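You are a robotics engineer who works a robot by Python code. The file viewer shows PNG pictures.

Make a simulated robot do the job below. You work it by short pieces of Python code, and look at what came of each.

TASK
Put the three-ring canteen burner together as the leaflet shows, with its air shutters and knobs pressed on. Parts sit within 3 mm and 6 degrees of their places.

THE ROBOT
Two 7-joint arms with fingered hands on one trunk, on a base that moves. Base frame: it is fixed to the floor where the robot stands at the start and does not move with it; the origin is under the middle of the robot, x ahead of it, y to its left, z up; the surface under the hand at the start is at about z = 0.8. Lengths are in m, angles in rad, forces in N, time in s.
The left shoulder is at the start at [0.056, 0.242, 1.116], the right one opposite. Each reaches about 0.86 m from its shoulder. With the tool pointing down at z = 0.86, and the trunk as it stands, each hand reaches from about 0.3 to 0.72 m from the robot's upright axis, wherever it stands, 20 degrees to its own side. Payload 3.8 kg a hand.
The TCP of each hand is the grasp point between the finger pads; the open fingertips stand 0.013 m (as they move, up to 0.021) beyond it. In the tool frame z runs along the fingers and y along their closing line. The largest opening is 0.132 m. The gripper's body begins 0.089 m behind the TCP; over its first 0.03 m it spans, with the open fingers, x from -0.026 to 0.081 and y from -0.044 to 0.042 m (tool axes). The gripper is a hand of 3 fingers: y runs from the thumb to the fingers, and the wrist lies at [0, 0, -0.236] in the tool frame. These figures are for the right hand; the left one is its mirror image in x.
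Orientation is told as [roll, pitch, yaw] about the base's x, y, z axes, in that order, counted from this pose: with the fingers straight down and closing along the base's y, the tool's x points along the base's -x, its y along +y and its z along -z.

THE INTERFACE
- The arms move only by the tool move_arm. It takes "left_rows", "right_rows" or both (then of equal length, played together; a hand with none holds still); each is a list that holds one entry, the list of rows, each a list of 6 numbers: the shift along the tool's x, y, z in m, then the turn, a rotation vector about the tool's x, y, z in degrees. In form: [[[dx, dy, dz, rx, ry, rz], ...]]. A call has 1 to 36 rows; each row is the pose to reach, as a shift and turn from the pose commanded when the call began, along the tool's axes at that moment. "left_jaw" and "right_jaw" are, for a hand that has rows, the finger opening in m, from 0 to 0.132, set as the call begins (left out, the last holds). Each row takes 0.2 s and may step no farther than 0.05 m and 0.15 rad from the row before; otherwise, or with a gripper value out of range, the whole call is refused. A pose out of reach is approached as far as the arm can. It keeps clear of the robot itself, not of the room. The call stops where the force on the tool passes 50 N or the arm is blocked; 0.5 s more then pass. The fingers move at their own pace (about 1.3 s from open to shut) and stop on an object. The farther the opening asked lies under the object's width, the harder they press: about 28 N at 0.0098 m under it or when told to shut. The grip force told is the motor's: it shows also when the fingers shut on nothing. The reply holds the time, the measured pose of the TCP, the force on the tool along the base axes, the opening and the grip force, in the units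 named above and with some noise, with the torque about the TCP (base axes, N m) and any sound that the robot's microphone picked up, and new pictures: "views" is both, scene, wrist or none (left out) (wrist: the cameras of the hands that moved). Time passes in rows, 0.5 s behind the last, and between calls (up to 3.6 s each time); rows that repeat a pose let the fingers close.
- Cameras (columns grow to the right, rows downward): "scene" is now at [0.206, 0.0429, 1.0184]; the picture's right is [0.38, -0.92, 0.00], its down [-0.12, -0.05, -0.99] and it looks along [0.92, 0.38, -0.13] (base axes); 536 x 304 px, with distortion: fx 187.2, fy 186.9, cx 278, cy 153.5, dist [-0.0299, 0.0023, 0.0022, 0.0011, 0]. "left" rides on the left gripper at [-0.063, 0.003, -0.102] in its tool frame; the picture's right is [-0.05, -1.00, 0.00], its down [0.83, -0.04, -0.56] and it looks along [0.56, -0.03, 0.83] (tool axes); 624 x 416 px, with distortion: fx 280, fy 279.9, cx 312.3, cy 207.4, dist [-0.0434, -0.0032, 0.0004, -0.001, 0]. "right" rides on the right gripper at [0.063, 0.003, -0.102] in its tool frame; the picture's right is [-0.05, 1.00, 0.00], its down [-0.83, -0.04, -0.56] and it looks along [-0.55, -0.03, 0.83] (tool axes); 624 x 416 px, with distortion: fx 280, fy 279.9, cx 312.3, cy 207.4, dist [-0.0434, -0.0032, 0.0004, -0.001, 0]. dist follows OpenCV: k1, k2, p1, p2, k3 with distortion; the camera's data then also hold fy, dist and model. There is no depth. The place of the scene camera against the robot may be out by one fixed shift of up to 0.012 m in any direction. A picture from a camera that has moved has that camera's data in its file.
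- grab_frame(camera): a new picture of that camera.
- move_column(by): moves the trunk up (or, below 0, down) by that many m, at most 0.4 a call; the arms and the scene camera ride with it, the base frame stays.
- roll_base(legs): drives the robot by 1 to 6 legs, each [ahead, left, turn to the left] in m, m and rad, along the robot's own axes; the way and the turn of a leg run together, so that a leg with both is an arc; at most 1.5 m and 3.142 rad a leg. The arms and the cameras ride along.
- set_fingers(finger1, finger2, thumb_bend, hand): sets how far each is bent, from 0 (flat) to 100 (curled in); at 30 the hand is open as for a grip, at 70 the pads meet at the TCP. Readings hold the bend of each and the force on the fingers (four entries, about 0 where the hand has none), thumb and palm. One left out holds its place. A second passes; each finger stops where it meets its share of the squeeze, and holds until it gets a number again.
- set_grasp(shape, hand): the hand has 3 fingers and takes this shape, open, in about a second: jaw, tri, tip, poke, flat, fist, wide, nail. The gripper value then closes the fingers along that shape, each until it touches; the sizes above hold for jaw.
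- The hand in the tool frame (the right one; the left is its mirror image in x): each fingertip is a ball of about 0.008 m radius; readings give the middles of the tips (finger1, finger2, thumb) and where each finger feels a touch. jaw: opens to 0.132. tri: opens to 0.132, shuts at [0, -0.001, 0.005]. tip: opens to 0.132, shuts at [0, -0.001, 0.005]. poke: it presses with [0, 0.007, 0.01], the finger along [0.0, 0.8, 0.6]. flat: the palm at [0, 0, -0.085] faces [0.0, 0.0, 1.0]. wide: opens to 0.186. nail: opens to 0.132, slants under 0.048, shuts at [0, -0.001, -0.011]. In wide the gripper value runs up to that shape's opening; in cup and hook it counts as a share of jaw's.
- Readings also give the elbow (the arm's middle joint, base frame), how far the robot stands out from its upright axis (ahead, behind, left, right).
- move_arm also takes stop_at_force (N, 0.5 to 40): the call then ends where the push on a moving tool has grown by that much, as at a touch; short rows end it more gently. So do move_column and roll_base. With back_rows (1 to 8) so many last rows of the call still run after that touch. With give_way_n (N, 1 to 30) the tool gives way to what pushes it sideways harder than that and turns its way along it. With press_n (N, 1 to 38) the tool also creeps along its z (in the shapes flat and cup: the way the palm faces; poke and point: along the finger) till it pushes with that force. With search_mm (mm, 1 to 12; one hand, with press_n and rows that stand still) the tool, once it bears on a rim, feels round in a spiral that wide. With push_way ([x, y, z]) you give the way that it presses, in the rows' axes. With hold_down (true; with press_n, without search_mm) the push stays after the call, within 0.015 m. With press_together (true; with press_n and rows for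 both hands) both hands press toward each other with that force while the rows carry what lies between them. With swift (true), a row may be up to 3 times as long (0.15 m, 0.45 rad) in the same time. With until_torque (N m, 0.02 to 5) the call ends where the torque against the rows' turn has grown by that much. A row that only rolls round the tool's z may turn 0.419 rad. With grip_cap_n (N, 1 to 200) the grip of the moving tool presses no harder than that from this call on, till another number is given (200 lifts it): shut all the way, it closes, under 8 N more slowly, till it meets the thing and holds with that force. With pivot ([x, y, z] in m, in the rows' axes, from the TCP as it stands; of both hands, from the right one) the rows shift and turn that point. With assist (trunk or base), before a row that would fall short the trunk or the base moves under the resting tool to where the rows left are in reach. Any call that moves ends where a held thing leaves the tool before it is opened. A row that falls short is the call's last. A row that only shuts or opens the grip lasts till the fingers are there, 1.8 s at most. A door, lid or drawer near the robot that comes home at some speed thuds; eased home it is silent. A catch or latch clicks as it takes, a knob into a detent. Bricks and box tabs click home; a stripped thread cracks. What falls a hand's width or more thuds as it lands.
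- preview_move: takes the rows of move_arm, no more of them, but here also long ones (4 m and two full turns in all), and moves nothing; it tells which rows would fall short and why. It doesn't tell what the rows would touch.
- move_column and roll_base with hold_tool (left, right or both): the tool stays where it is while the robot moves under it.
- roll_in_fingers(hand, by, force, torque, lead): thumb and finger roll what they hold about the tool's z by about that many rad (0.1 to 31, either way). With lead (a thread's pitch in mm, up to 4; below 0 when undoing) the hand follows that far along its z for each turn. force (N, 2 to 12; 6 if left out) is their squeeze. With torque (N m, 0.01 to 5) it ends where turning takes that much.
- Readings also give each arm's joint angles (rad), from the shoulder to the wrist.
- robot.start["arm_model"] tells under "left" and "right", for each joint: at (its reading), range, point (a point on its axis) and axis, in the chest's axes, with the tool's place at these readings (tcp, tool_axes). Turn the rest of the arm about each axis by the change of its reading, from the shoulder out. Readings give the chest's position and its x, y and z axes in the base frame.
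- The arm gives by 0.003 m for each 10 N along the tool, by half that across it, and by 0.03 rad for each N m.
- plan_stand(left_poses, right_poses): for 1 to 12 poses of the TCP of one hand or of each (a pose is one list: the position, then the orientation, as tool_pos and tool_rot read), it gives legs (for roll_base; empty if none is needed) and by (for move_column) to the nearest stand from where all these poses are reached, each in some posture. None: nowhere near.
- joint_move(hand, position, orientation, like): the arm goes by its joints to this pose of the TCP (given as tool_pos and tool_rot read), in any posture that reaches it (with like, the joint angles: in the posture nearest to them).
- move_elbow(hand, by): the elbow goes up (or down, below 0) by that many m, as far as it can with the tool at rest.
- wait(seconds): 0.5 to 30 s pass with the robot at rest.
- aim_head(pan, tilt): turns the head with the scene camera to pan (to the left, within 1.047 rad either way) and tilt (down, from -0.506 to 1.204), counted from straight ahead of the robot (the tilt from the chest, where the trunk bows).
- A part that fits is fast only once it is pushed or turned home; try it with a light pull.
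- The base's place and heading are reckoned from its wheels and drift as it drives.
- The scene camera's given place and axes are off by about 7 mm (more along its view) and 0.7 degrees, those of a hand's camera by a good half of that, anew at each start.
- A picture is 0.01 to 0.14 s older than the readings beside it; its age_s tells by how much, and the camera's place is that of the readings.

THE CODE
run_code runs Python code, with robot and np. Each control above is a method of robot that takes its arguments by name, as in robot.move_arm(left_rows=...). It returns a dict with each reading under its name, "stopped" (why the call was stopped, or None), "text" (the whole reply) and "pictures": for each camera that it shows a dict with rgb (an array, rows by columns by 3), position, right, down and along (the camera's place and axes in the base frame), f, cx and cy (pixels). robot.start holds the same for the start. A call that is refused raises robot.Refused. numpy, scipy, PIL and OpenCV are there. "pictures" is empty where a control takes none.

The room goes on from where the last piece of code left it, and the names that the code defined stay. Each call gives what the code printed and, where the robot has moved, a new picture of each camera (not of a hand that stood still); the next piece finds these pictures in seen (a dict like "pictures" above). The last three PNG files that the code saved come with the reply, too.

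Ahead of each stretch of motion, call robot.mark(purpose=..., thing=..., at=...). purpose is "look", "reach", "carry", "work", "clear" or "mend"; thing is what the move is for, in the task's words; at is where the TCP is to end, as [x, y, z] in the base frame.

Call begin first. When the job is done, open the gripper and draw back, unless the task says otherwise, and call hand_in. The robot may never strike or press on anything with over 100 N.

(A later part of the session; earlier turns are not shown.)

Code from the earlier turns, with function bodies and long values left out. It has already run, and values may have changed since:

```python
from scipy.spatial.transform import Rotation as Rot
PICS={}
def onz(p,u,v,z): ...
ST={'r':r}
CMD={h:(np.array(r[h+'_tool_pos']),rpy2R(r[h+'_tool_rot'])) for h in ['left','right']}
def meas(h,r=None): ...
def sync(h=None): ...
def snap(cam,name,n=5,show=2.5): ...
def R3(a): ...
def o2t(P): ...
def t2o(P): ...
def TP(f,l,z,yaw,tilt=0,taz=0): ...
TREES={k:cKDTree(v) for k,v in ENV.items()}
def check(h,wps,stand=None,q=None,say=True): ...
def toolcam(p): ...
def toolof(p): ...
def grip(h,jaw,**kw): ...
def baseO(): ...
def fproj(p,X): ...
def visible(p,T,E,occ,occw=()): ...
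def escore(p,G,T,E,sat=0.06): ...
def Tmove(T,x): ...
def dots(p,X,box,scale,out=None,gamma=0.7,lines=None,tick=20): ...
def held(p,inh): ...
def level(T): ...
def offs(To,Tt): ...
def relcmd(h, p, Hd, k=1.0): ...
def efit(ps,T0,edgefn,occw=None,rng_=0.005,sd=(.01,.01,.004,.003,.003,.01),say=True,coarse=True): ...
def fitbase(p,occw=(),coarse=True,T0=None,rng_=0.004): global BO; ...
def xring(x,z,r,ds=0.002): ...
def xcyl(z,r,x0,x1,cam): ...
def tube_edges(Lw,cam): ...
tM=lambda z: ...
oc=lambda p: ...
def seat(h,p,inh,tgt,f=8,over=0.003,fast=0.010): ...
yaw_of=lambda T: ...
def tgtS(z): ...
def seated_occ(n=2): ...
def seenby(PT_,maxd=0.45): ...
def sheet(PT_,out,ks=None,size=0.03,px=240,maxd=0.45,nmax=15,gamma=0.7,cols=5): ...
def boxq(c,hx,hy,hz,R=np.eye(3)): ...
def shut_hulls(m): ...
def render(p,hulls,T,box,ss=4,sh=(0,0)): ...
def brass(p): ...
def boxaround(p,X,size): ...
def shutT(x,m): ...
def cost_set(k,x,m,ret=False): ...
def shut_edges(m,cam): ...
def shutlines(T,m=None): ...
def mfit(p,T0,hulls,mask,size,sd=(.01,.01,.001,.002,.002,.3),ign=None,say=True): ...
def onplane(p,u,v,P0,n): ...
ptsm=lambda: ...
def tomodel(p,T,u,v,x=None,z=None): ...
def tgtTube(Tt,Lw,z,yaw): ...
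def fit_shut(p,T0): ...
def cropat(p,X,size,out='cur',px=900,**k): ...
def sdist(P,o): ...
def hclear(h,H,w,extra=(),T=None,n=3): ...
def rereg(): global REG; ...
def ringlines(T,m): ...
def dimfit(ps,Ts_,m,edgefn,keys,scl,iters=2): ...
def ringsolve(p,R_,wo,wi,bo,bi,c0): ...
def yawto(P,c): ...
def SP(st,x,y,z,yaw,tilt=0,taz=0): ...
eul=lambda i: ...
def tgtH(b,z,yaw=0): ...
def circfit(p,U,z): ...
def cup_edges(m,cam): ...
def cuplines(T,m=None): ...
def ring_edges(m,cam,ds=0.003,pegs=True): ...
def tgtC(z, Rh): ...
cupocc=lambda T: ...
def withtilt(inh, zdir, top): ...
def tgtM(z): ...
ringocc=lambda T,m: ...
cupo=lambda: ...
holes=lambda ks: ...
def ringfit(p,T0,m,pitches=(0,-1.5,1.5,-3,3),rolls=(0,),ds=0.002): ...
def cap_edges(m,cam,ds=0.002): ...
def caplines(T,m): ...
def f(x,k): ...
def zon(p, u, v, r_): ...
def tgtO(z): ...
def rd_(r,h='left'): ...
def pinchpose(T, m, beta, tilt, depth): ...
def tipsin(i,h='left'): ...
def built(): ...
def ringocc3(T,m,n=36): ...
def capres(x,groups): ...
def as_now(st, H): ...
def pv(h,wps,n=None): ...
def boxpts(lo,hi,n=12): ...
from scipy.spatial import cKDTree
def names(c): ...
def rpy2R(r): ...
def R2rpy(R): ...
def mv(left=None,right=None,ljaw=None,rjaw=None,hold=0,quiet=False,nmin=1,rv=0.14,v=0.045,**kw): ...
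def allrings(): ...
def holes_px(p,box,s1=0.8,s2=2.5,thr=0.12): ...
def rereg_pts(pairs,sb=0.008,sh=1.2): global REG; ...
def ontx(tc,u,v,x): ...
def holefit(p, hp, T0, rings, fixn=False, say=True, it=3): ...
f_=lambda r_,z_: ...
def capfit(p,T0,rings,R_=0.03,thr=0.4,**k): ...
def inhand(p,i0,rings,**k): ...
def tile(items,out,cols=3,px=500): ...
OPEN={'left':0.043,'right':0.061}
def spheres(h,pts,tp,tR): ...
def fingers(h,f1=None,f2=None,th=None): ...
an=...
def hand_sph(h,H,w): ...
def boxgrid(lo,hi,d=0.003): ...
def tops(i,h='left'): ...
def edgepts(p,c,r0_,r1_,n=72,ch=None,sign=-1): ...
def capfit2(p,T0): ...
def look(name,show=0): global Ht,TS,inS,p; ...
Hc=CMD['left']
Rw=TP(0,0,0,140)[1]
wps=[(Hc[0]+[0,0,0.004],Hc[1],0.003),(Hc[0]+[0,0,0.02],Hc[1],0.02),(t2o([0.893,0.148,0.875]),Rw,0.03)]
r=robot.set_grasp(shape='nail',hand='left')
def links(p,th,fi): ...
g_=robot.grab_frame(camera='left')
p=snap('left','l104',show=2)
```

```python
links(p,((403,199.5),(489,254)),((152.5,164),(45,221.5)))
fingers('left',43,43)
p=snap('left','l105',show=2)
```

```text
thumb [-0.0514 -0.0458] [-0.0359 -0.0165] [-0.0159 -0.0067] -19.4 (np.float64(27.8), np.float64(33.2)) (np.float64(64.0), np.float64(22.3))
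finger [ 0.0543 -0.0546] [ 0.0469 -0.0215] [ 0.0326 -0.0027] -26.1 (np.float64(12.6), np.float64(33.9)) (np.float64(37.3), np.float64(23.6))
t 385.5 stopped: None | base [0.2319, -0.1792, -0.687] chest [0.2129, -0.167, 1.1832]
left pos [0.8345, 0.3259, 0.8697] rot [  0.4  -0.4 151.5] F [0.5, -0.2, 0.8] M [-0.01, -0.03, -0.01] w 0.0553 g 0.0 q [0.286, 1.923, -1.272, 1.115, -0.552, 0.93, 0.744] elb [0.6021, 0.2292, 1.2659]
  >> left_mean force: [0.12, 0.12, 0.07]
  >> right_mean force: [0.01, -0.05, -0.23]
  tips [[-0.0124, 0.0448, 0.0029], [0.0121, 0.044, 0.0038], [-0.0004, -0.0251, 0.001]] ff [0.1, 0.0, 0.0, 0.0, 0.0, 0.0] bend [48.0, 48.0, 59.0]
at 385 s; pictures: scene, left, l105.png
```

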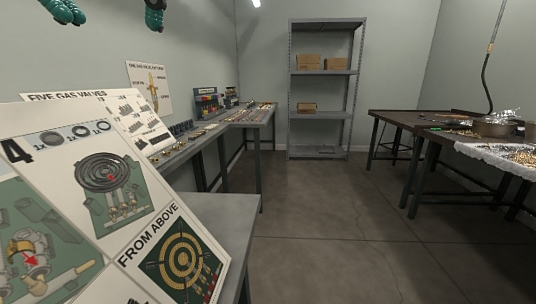

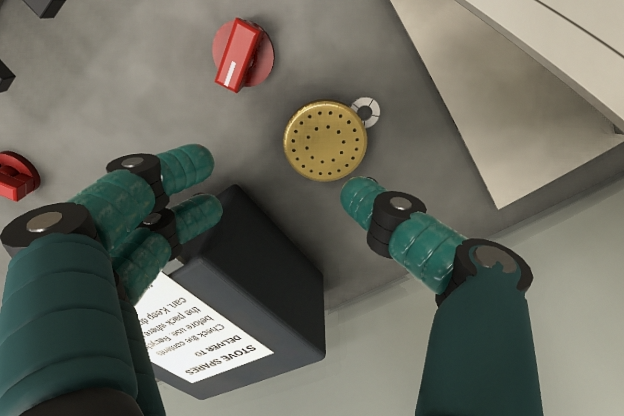

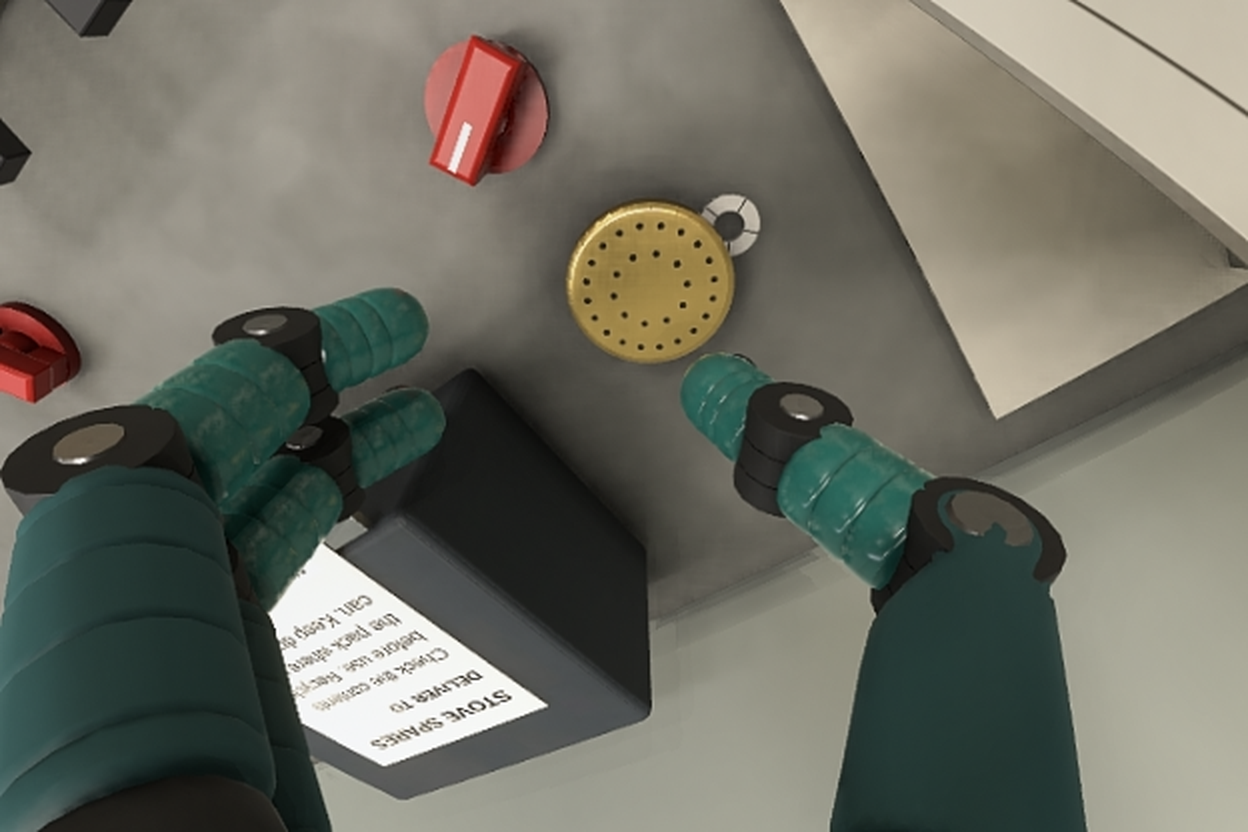

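```python
r=grip('left',0.020,grip_cap_n=200);print(r['left_shape'])
if r['left_shape']=='nail':
    fingers('left',None,None,46)
p=snap('left','l106',show=2)
```

```text
t 387.4 stopped: None | base [0.2319, -0.1792, -0.687] chest [0.2129, -0.167, 1.1832]
left pos [0.8345, 0.3259, 0.8698] rot [  0.4  -0.4 151.5] F [1.0, -0.2, 0.7] M [-0.01, 0.01, 0.0] w 0.0192 g 0.1 q [0.286, 1.923, -1.272, 1.115, -0.552, 0.93, 0.744] elb [0.6021, 0.2292, 1.2659]
  >> left_mean force: [0.19, -0.04, 0.05]
  >> right_mean force: [-0.06, 0.22, -0.05]
  >> left joints allow a turn about the tool's z of: [3.665, -2.269]
  tips [[-0.0121, 0.017, -0.0114], [0.0119, 0.0179, -0.0108], [-0.0003, -0.019, -0.0126]] ff [0.0, 0.1, 0.1, 0.1, 0.0, 0.0] bend [70.0, 71.0, 54.0]
nail
t 388.6 stopped: None | base [0.2319, -0.1792, -0.687] chest [0.2129, -0.167, 1.1832]
left pos [0.8345, 0.3259, 0.8697] rot [  0.4  -0.4 151.5] F [-0.5, 0.1, -0.6] M [0.01, 0.02, -0.03] w 0.0421 g 0.0 q [0.286, 1.923, -1.272, 1.115, -0.552, 0.93, 0.744] elb [0.6021, 0.2292, 1.2659]
  >> left_mean force: [0.18, 0.0, -0.21]
  >> right_mean force: [-0.02, 0.03, -0.1]
  tips [[-0.0117, 0.018, -0.0102], [0.0111, 0.018, -0.011], [0.0009, -0.0363, -0.0015]] ff [0.0, 0.1, 0.0, 0.0, 0.0, 0.0] bend [69.0, 70.0, 40.0]
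at 389 s; pictures: scene, left, l106.png
```

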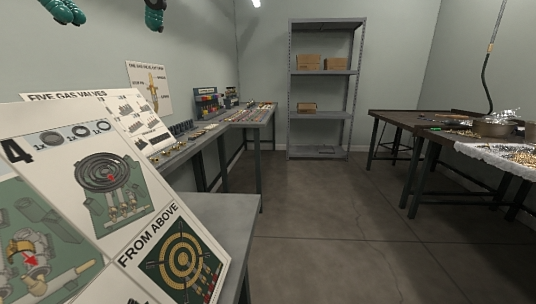

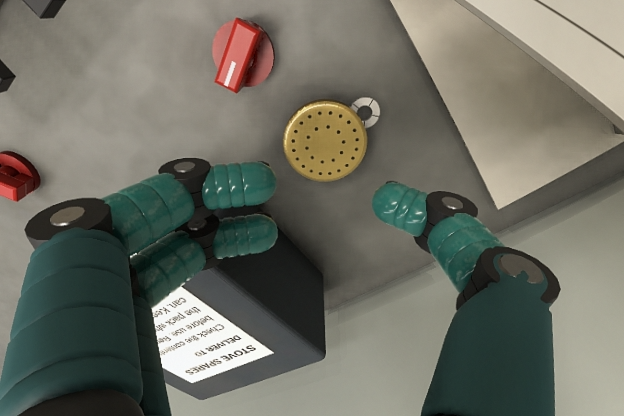

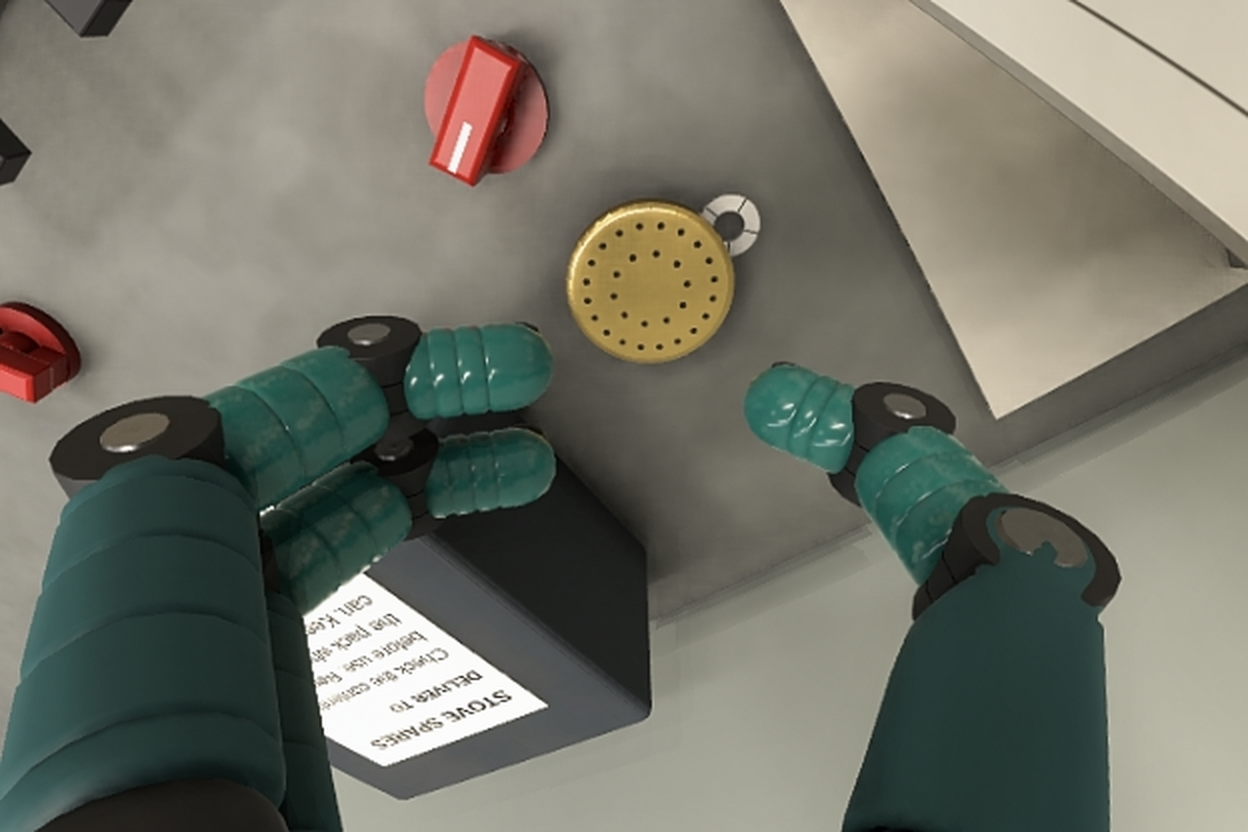

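```python
_hand_sph=hand_sph
POST={'left':None,'right':None}
def hand_sph(h,H,w):
    if POST[h] is None: return _hand_sph(h,H,w)
    out=[]
    for i,xs in enumerate((0.012,-0.012,0)):
        J=[np.array([xs,*a]) for a in POST[h][1 if i==2 else 0]]+[np.array([xs,(-1 if i==2 else 1)*0.033,-0.098])]
        for k,(a,b,r0_,r1_) in enumerate(zip(J[:-1],J[1:],(0.008,0.0098,0.012),(0.0098,0.012,0.012))):
            for t in np.linspace(0,1,8): out.append((H[0]+H[1]@(a+(b-a)*t),r0_+(r1_-r0_)*t,'%s%d'%(['f+','f-','th'][i],k)))
    out.append((H[0]+H[1]@[0.063*(1 if h=='right' else -1),0,-0.112],0.022,'cam'))
    for y_ in(-0.02,0.02): out.append((H[0]+H[1]@[0,y_,-0.115],0.027,'palm'))
    return out
POST['left']=([(0.018,-0.0108),(0.0365,-0.0225),(0.0505,-0.052)],[(-0.0505,0.005),(-0.053,-0.0188),(-0.0595,-0.0515)])
TS=capfit2(p,(onz(p,325.5,142,0.8103),np.eye(3)));print(o2t(TS[0]).round(4),TS[1][:,2].round(4))
kk=boxgrid([-0.0058,-0.016,0.801],[0.0058,0.016,0.8225])@R3(np.radians(26)).T+[0.8322,0.149,0]
sk=boxgrid([-0.016,-0.016,0.801],[0.016,0.016,0.805],0.002);sk=sk[np.hypot(sk[:,0],sk[:,1])<0.0165]+[0.8322,0.149,0]
TREES['knobA']=cKDTree(np.vstack([kk,sk]))
ws=boxgrid([-0.01,-0.01,0.801],[0.01,0.01,0.803],0.001);TREES['washer']=cKDTree(ws[np.hypot(ws[:,0],ws[:,1])<0.0093]+[0.898,0.183,0])
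def mixpose(c,yaw,lean,dz=0,gap=0.0334):
    Rv=TP(0,0,0,yaw)[1];Rl=Rv@Rot.from_euler('x',lean,degrees=True).as_matrix()
    F=np.r_[c[:2],c[2]-0.0103+0.0087+dz]+Rv[:,1]*gap
    return (F-Rl@[0,0.018,-0.0108],Rl)
for yw in (136,140,144):
    check('left',[mixpose(TS[0],yw,13.7,0.035),mixpose(TS[0],yw,13.7,0.0)])
```

```text
good holes 29
[0.8975 0.1533 0.8099] [ 0.0029 -0.0019  1.    ]
left err max 0.0000/0.000 end 0.0000 q [ 0.24  1.88 -1.25  1.37 -1.07  0.54  1.19] elbowT [0.647 0.101 1.252] {'mleaf': (0.038, 'palm'), 'labelbox': (0.008, 'f+2'), 'knobA': (0.006, 'f-0'), 'rack': (0.03, 'f-2'), 'washer': (0.009, 'th0'), 'backwall': (0.098, 'th2')}
left err max 0.0000/0.000 end 0.0000 q [ 0.25  1.87 -1.24  1.36 -1.09  0.57  1.27] elbowT [0.648 0.101 1.25 ] {'mleaf': (0.038, 'palm'), 'labelbox': (0.005, 'f+2'), 'knobA': (0.009, 'f-0'), 'rack': (0.033, 'f-2'), 'washer': (0.008, 'th0'), 'backwall': (0.098, 'th2')}
left err max 0.0000/0.000 end 0.0000 q [ 0.26  1.86 -1.23  1.34 -1.11  0.6   1.35] elbowT [0.649 0.1   1.247] {'mleaf': (0.038, 'palm'), 'labelbox': (0.003, 'f+2'), 'knobA': (0.012, 'f-0'), 'rack': (0.037, 'f-2'), 'washer': (0.006, 'th0'), 'backwall': (0.099, 'th2')}
at 389 s; pictures: none, as the robot has not moved
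```

```python
wps=[mixpose(TS[0],137,13.7,0.035,0.0325),(*mixpose(TS[0],137,13.7,0.012),0.01)]
mv(left=wps,grip_cap_n=16,stop_at_force=6)
print(ST['r']['left_fingertips'],ST['r']['left_bend'])
p=snap('left','l107',show=2);Ht=toolof(p);TS=capfit2(p,TS);print(o2t(TS[0]).round(4),TS[1][:,2].round(4))
inS=(Ht[1].T@(TS[0]-Ht[0]),Ht[1].T@TS[1]);print('in hand',inS[0].round(5),inS[1][:,2].round(4),tipsin(inS),'cmd-tool',(CMD['left'][0]-Ht[0]).round(4))
```

```text
t 391.6 stopped: None | base [0.2318, -0.1792, -0.687] chest [0.2127, -0.167, 1.1832]
left pos [0.8292, 0.3216, 0.8081] rot [-13.1  -0.3 148.5] F [-1.0, 0.6, 1.5] M [0.04, -0.06, 0.0] w 0.0406 g 0.7 q [0.237, 1.897, -1.246, 1.382, -1.054, 0.559, 1.194] elb [0.6032, 0.2307, 1.2567]
  >> left_touch: [-, -, [0.0027, -0.0334, 0.0049]]
  >> left joints allow a turn about the tool's z of: [4.189, -1.745]
  T [0.8849 0.1437 0.8081] err [-0.0034 -0.0006 -0.006 ] elbowT [0.645 0.1   1.257] ff [0.1, 0.0, 0.0, 0.0, 1.8, 0.0]
[[-0.0117, 0.018, -0.0102], [0.0111, 0.018, -0.011], [0.0001, -0.0365, -0.0034]] [69.0, 70.0, 44.0]
good holes 26
[0.8973 0.1537 0.8099] [ 3.7e-03 -3.0e-04  1.0e+00]
in hand [ 0.00122 -0.01781  0.00182] [-0.0047 -0.2278 -0.9737] [[0.0398, 0.0036], [0.0391, 0.0043], [0.017, 0.0093]] cmd-tool [0.0037 0.0028 0.0064]
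at 392 s; pictures: scene, left, l107.png
```

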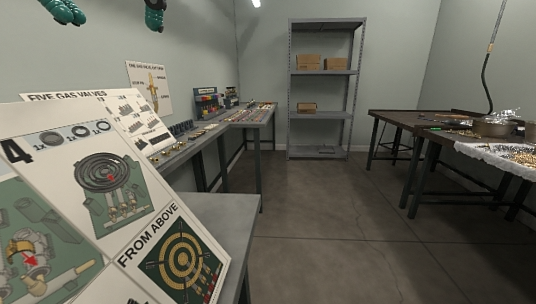

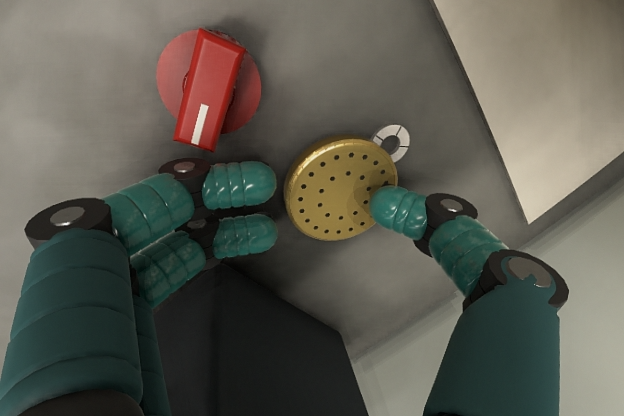

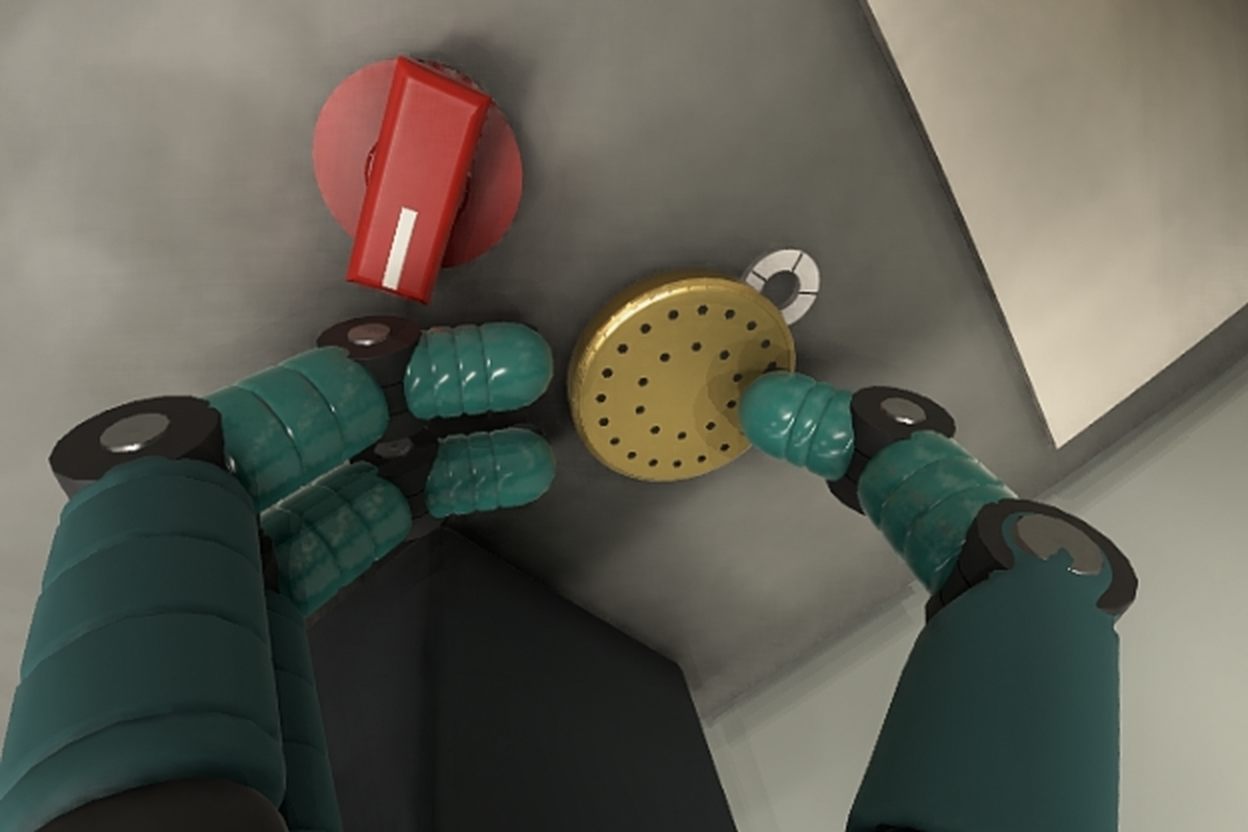

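```python
Hc=CMD['left']
mv(left=[(Hc[0]+[0,0,0.004],Hc[1],0.004)])
for i_ in range(3):
    r=fingers('left',None,None,44)
    if r['left_fingertips'][2][2]>0.003 and r['left_fingertips'][2][1]<-0.048: break
look('l108',2);print(tipsin(inS))
```

```text
t 392.3 stopped: None | base [0.2318, -0.1792, -0.687] chest [0.2129, -0.167, 1.1832]
left pos [0.83, 0.3211, 0.8104] rot [-13.1  -0.4 148.5] F [-0.1, -0.5, -0.4] M [-0.01, -0.03, -0.02] w 0.0401 g 0.1 q [0.237, 1.904, -1.244, 1.382, -1.04, 0.564, 1.182] elb [0.604, 0.2331, 1.262]
  >> left joints allow a turn about the tool's z of: [4.189, -1.745]
  T [0.8856 0.1431 0.8104] err [-0.0026 -0.0011 -0.0077] elbowT [0.647 0.102 1.262] ff [0.0, 0.0, 0.0, 0.0, 0.0, 0.0]
t 393.2 stopped: None | base [0.2319, -0.1792, -0.687] chest [0.2129, -0.167, 1.1832]
left pos [0.8303, 0.3206, 0.8109] rot [-13.1  -0.3 148.5] F [-0.2, 0.0, -0.3] M [-0.03, -0.01, 0.01] w 0.0442 g 0.2 q [0.239, 1.904, -1.244, 1.384, -1.042, 0.564, 1.183] elb [0.604, 0.2331, 1.262]
  >> left_mean force: [-0.13, -0.05, -0.16]
  >> right_mean force: [0.04, -0.07, -0.07]
  tips [[-0.0117, 0.018, -0.0102], [0.0111, 0.018, -0.011], [-0.0003, -0.0391, -0.0007]] ff [0.0, 0.0, 0.1, 0.0, 0.0, 0.0] bend [69.0, 70.0, 41.0]
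t 394.1 stopped: None | base [0.2319, -0.1792, -0.687] chest [0.2129, -0.167, 1.1832]
left pos [0.8302, 0.3207, 0.8108] rot [-13.1  -0.3 148.5] F [-0.2, 0.3, 0.9] M [0.02, 0.0, 0.0] w 0.0442 g 0.0 q [0.239, 1.904, -1.244, 1.384, -1.042, 0.564, 1.183] elb [0.604, 0.2331, 1.262]
  >> left_mean force: [-0.1, 0.26, 0.38]
  >> right_mean force: [-0.5, 0.19, 0.46]
  tips [[-0.0117, 0.018, -0.0102], [0.0111, 0.018, -0.011], [-0.0003, -0.0391, -0.0007]] ff [0.0, 0.1, 0.0, 0.1, 0.0, 0.0] bend [69.0, 70.0, 40.0]
t 395.0 stopped: None | base [0.2319, -0.1792, -0.687] chest [0.2129, -0.167, 1.1832]
left pos [0.8302, 0.3207, 0.8108] rot [-13.1  -0.3 148.5] F [0.0, -0.9, 0.1] M [0.02, 0.03, 0.01] w 0.0442 g 0.1 q [0.239, 1.904, -1.244, 1.384, -1.042, 0.564, 1.183] elb [0.604, 0.2331, 1.262]
  >> left_mean force: [0.07, -0.04, -0.53]
  >> right_mean force: [0.03, -0.14, -0.17]
  tips [[-0.0117, 0.018, -0.0102], [0.0111, 0.018, -0.011], [-0.0003, -0.0391, -0.0007]] ff [0.0, 0.0, 0.1, 0.0, 0.1, 0.0] bend [69.0, 70.0, 40.0]
good holes 27
[0.8962 0.1539 0.8096] [0.0041 0.0046 1.    ]
in hand [ 0.00052 -0.01689  0.00477] [-0.0059 -0.2295 -0.9733] tops [-0.00338, -0.00351, 0.01002] cmd-tool [0.004  0.003  0.0076]
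[[0.0393, 0.0066], [0.039, 0.0073], [0.0204, 0.0104]]
at 395 s; pictures: scene, left, l108.png
```

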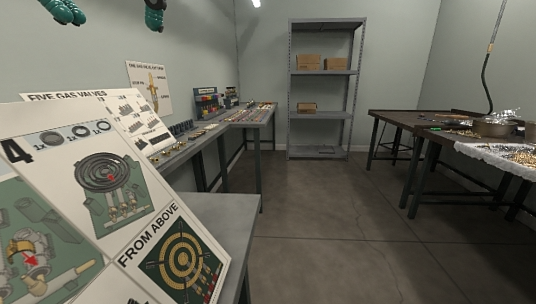

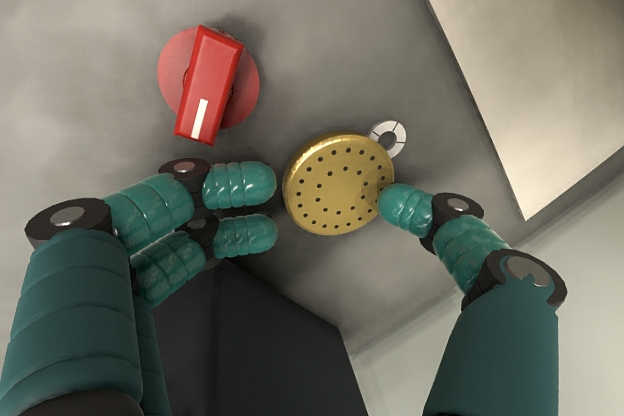

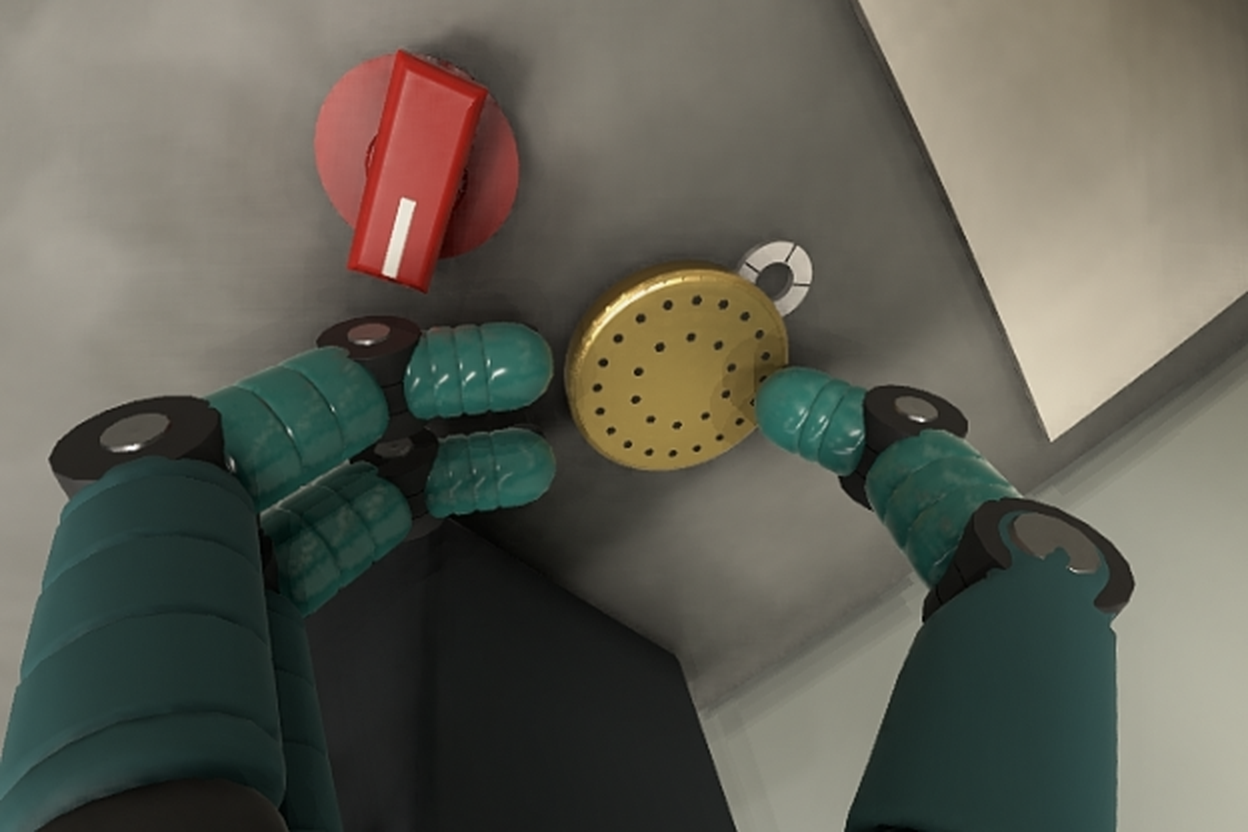

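```python
links(PICS['l105'],((400.5,202.5),(495,256)),((131.5,161.5),(44,222)))
try:
    fingers('left')
except robot.Refused as e: print('refused',e)
```

```text
thumb [-0.0527 -0.0465] [-0.0344 -0.0186] [-0.0251  0.001 ] -21.0 (np.float64(33.2), np.float64(33.4)) (np.float64(25.5), np.float64(21.7))
finger [ 0.0544 -0.0548] [ 0.0542 -0.0204] [0.0448 0.0029] -26.3 (np.float64(0.4), np.float64(34.4)) (np.float64(21.9), np.float64(25.1))
refused name a hand and at least one of finger1, finger2, thumb_bend, and nothing else
at 395 s; pictures: none, as the robot has not moved
```

```python
r=fingers('left',None,None,30)
p=snap('left','l109',n=2,show=2)
```

```text
t 396.3 stopped: None | base [0.2319, -0.1792, -0.687] chest [0.2129, -0.167, 1.1832]
left pos [0.8302, 0.3207, 0.8108] rot [-13.1  -0.3 148.5] F [0.5, -0.4, 0.1] M [-0.01, 0.0, 0.04] w 0.0702 g 0.2 q [0.239, 1.904, -1.244, 1.384, -1.042, 0.564, 1.183] elb [0.604, 0.2331, 1.262]
  >> left_mean force: [0.04, -0.09, 0.01]
  >> right_mean force: [-0.12, -0.02, 0.15]
  tips [[-0.0117, 0.018, -0.0102], [0.0111, 0.018, -0.011], [-0.0007, -0.0651, 0.0054]] ff [0.1, 0.1, 0.0, 0.0, 0.0, 0.0] bend [69.0, 70.0, 31.0]
at 396 s; pictures: scene, left, l109.png
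```

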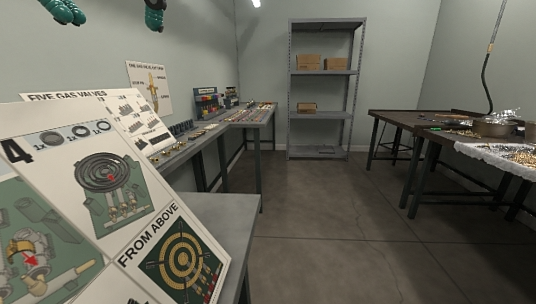

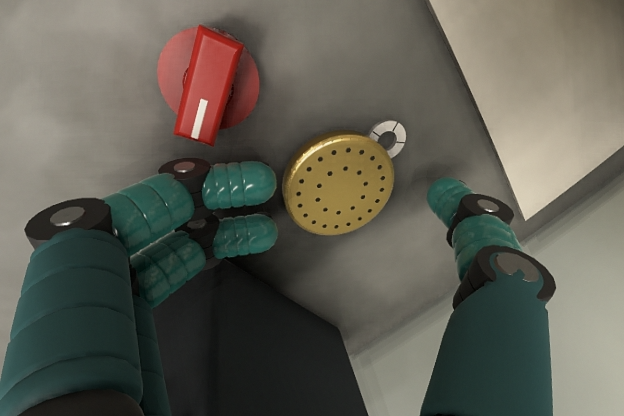

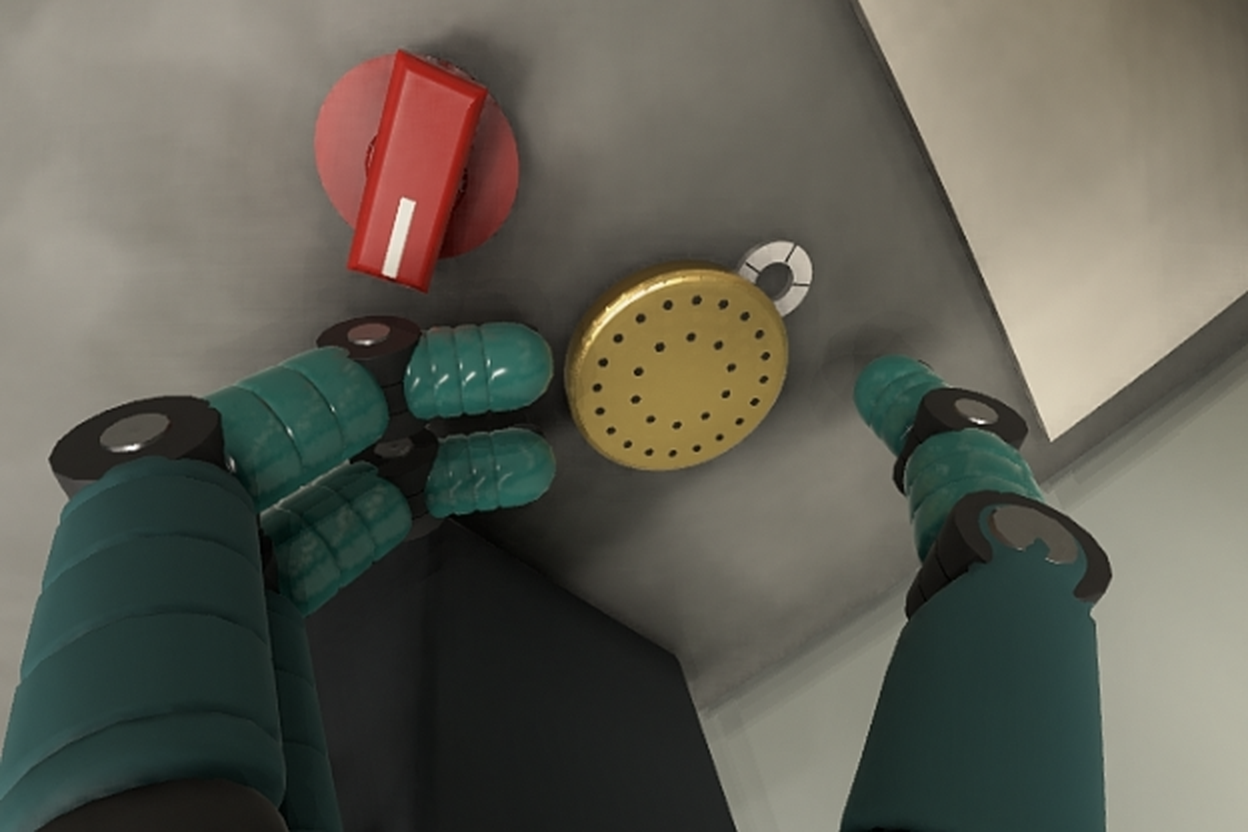

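```python
links(p,((488,204),(518,267)),((184.5,167.5),(67,216)))
r=fingers('left',None,None,25)
p=snap('left','l110',n=2,show=2)
```

```text
thumb [-0.057  -0.0505] [-0.0678 -0.0166] [-0.0651  0.0054] -26.8 (np.float64(-17.8), np.float64(35.5)) (np.float64(7.0), np.float64(22.2))
finger [ 0.051  -0.0523] [ 0.0364 -0.0229] [ 0.018  -0.0102] -21.5 (np.float64(26.5), np.float64(32.8)) (np.float64(55.3), np.float64(22.3))
t 397.2 stopped: None | base [0.2319, -0.1792, -0.687] chest [0.2129, -0.167, 1.1832]
left pos [0.8302, 0.3206, 0.8108] rot [-13.1  -0.3 148.5] F [0.3, 0.6, -0.2] M [0.02, -0.02, -0.01] w 0.0845 g 0.0 q [0.239, 1.904, -1.244, 1.384, -1.042, 0.564, 1.183] elb [0.604, 0.2331, 1.262]
  >> left_mean force: [-0.23, -0.15, -0.28]
  >> right_mean force: [0.22, 0.06, 0.21]
  tips [[-0.0117, 0.018, -0.0102], [0.0111, 0.018, -0.011], [0.0, -0.0799, 0.002]] ff [0.1, 0.0, 0.0, 0.0, 0.0, 0.0] bend [69.0, 70.0, 28.0]
at 397 s; pictures: scene, left, l110.png
```

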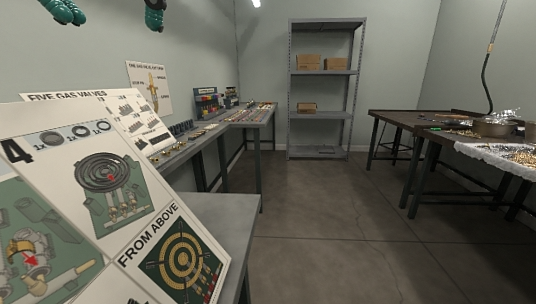

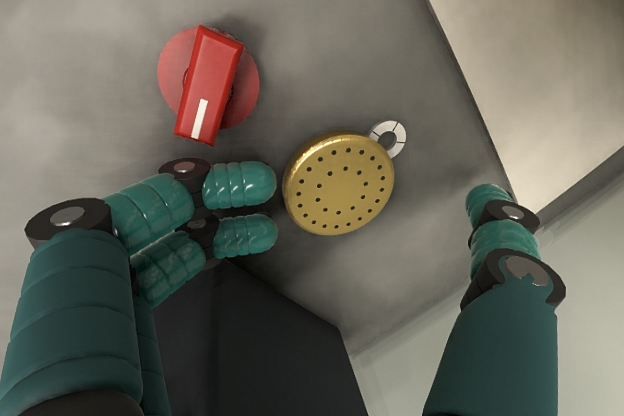

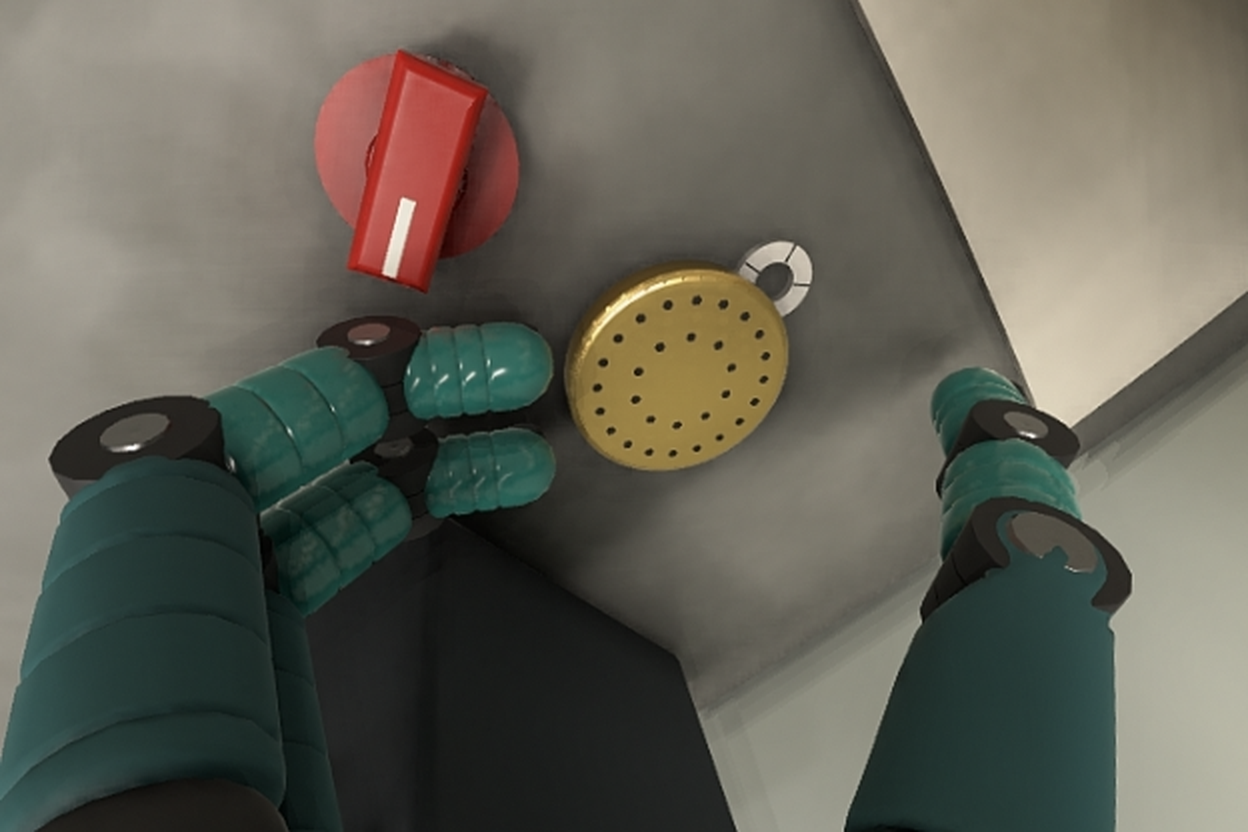

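```python
links(p,((513,212),(526.5,270.5)),((184.5,167.5),(67,216)))
r=fingers('left',None,None,43)
p=snap('left','l111',n=2,show=2)
```

```text
thumb [-0.0586 -0.0517] [-0.0748 -0.0212] [-0.0799  0.002 ] -28.9 (np.float64(-28.0), np.float64(34.5)) (np.float64(-12.4), np.float64(23.7))
finger [ 0.051  -0.0523] [ 0.0364 -0.0229] [ 0.018  -0.0102] -21.5 (np.float64(26.5), np.float64(32.8)) (np.float64(55.3), np.float64(22.3))
t 398.2 stopped: None | base [0.2319, -0.1792, -0.687] chest [0.2129, -0.167, 1.1832]
left pos [0.8302, 0.3207, 0.8108] rot [-13.1  -0.3 148.5] F [-0.2, -0.5, 0.4] M [0.02, 0.03, 0.01] w 0.0813 g 0.1 q [0.239, 1.904, -1.244, 1.384, -1.042, 0.564, 1.183] elb [0.604, 0.2331, 1.262]
  >> left_mean force: [0.0, -0.05, -0.12]
  >> right_mean force: [-0.02, -0.13, 0.38]
  tips [[-0.0117, 0.018, -0.0102], [0.0111, 0.018, -0.011], [-0.0003, -0.0774, 0.0024]] ff [0.1, 0.1, 0.0, 0.1, 0.0, 0.1] bend [69.0, 70.0, 31.0]
at 398 s; pictures: scene, left, l111.png
```

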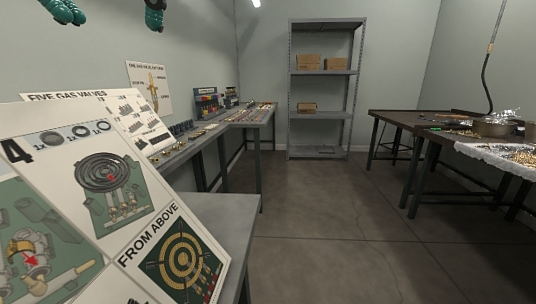

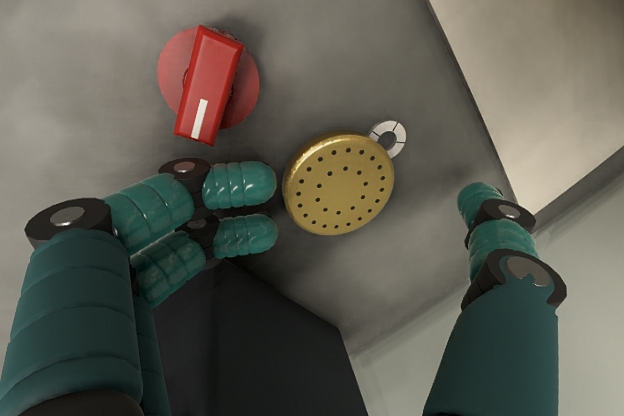

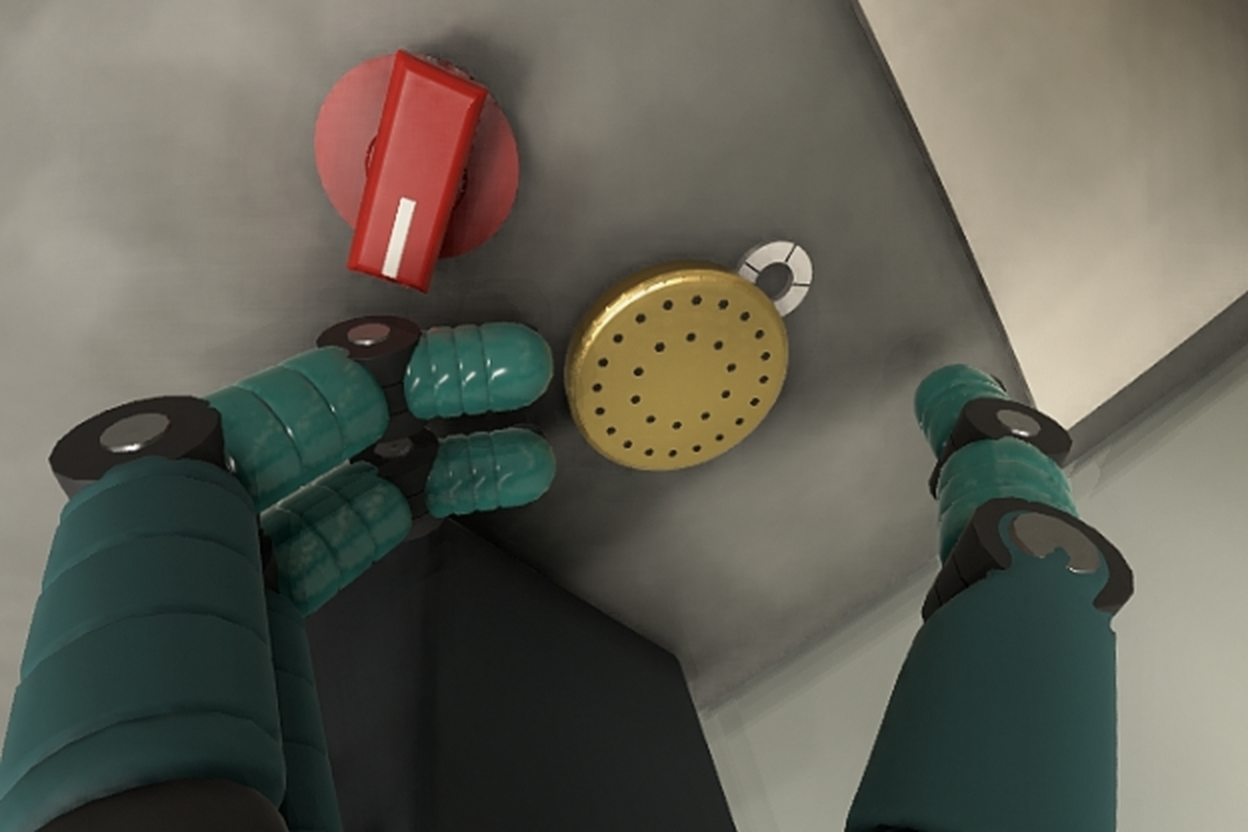

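```python
look('l112',show=1)
print(CMD['left'][0]-meas('left')[0])
```

```text
good holes 30
[0.8961 0.1539 0.8096] [0.0031 0.0016 1.    ]
in hand [ 0.00049 -0.01687  0.00472] [-0.0052 -0.2265 -0.974 ] tops [-0.00333, -0.00345, 0.0188] cmd-tool [0.004  0.003  0.0076]
[0.00242553 0.00146308 0.00728701]
at 398 s; pictures: l112.png
```

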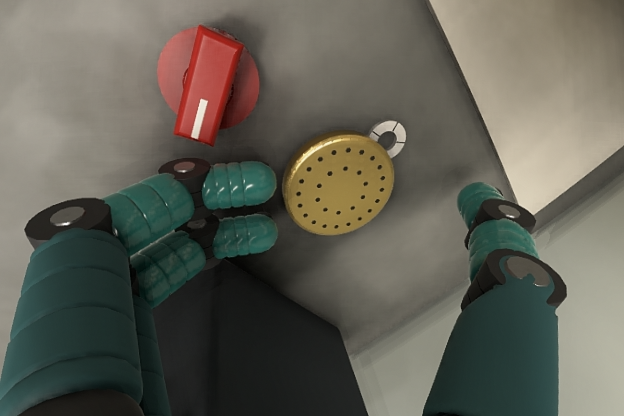

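```python
G=mixpose(TS[0],137,13.7,0,0.0334)
print(o2t(G[0]),o2t(Ht[0]),(G[0]-Ht[0]).round(4),np.degrees(Rot.from_matrix(Ht[1].T@G[1]).as_rotvec()))
c_in=G[1].T@(TS[0]-G[0]);print('cap in goal tool',c_in)
for y,z in [(-0.0774,0.0024),(-0.06,0.005),(-0.045,0.0048),(-0.041,0.0046)]:
    P=G[0]+G[1]@[0,y,z];print(y,o2t(P).round(4),'rel top',(P-TS[0])[2].round(4),'r',np.linalg.norm((P-TS[0])[:2]).round(4))
```

```text
[0.88703249 0.1440974  0.80178248] [0.88384675 0.14140897 0.81044075] [ 0.0026  0.0033 -0.0087] [ 0.78140291  0.37717339 -0.14512946]
cap in goal tool [ 6.70805461e-17 -1.48286816e-02 -4.44408451e-03]
-0.0774 [0.9387 0.1995 0.8178] rel top 0.0082 r 0.0624
-0.06 [0.9276 0.1876 0.8111] rel top 0.0015 r 0.0461
-0.045 [0.9176 0.1769 0.8078] rel top -0.0018 r 0.0315
-0.041 [0.9149 0.174  0.807 ] rel top -0.0026 r 0.0276
at 398 s; pictures: none, as the robot has not moved
```

```python
robot.mark(purpose='reach',thing='small cap',at=list(map(float,G[0])))
G=mixpose(TS[0],137,13.5,-0.001,0.0338)
Gc=relcmd('left',p,G)
r=mv(left=[(Gc[0],Gc[1],0.003)],stop_at_force=3)
look('l113',show=1);print(r['left_fingertips'],r['left_bend']);print((G[0]-Ht[0]).round(4))
```

```text
t 399.9 stopped: None | base [0.2319, -0.1792, -0.687] chest [0.2129, -0.167, 1.1832]
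left pos [0.8318, 0.3262, 0.8021] rot [-1.330e+01 -1.000e-01  1.485e+02] F [-0.1, 0.7, 0.2] M [-0.03, 0.0, 0.01] w 0.0744 g 0.0 q [0.234, 1.876, -1.246, 1.354, -1.045, 0.552, 1.176] elb [0.605, 0.2323, 1.2509]
  >> left joints allow a turn about the tool's z of: [4.189, -1.745]
  T [0.8884 0.1477 0.8021] err [-0.0032  0.0011 -0.0063] elbowT [0.647 0.101 1.251] ff [0.0, 0.0, 0.0, 0.0, 0.0, 0.0]
good holes 30
[0.8977 0.1539 0.8102] [2.7e-03 5.0e-04 1.0e+00]
in hand [ 0.00043 -0.01414 -0.00506] [-4.000e-04 -2.316e-01 -9.728e-01] tops [-0.01271, -0.01272, 0.00822] cmd-tool [0.0023 0.0014 0.0064]
[[-0.0117, 0.018, -0.0102], [0.0111, 0.018, -0.011], [-0.0009, -0.0699, 0.0044]] [69.0, 70.0, 32.0]
[-0.0018 -0.0016 -0.0013]
at 400 s; pictures: scene, left, l113.png
```

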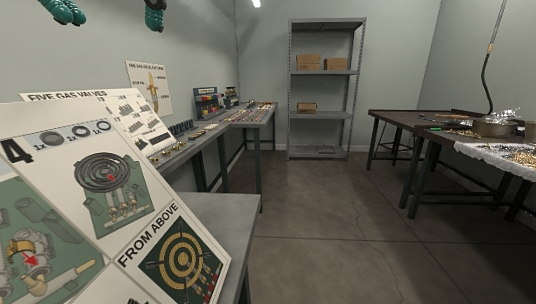

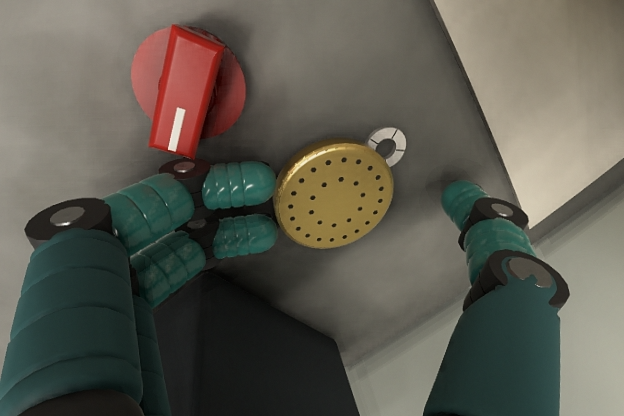

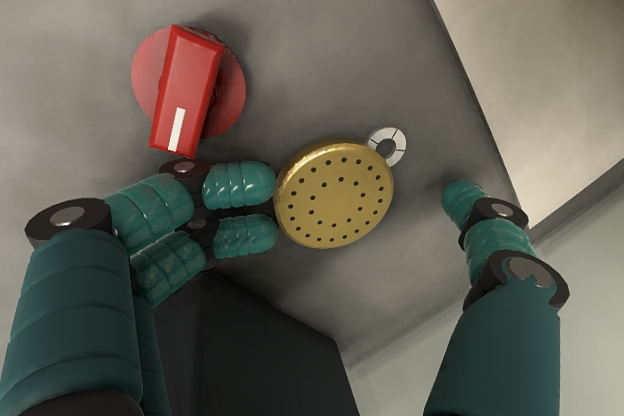

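```python
print(tipsin(inS))
c=CMD['left']
r=mv(left=[(c[0]+[0,0,-0.003],c[1],0.0015)],stop_at_force=3)
look('l114',show=0);print(r['left_fingertips'],r['left_bend'],tipsin(inS))
```

```text
[[0.0346, -0.0024], [0.0343, -0.0017], [0.0565, 0.0037]]
!! resync left short of the last row by [-0.0029 -0.001  -0.0038]
t 401.0 stopped: stopped in row 3 (left hand): the force on the tool changed by as much as was asked; the commanded pose now lies on the row's line, as far along as the tool got | base [0.2319, -0.1792, -0.687] chest [0.2129, -0.167, 1.1832]
left pos [0.8321, 0.3241, 0.8016] rot [-1.330e+01 -1.000e-01  1.485e+02] F [-0.1, -0.9, 0.9] M [0.01, 0.0, 0.01] w 0.0689 g 0.1 q [0.234, 1.874, -1.246, 1.353, -1.049, 0.552, 1.18] elb [0.6057, 0.2332, 1.2527]
  >> left_touch: [[-0.0121, 0.0203, -0.0025], -, -]
  >> left joints allow a turn about the tool's z of: [4.189, -1.745]
  >> stopped in row 3 (left hand): the force on the tool changed by as much as was asked; the commanded pose now lies on the row's line, as far along as the tool got
  T [0.8883 0.1456 0.8016] err [0. 0. 0.] elbowT [0.648 0.102 1.253] ff [0.5, 0.2, 0.0, 0.0, 0.0, 0.1]
good holes 30
[0.8977 0.154  0.8115] [-0.e+00 -2.e-04  1.e+00]
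in hand [ 0.00021 -0.01488 -0.00599] [-0.     -0.2308 -0.973 ] tops [-0.01379, -0.01379, 0.00544] cmd-tool [-0.0006  0.0009 -0.0007]
[[-0.0117, 0.018, -0.0102], [0.0111, 0.018, -0.011], [-0.0007, -0.0631, 0.0035]] [70.0, 70.0, 33.0] [[0.035, -0.0035], [0.0349, -0.0027], [0.0491, 0.0019]]
at 401 s; pictures: scene, left
```

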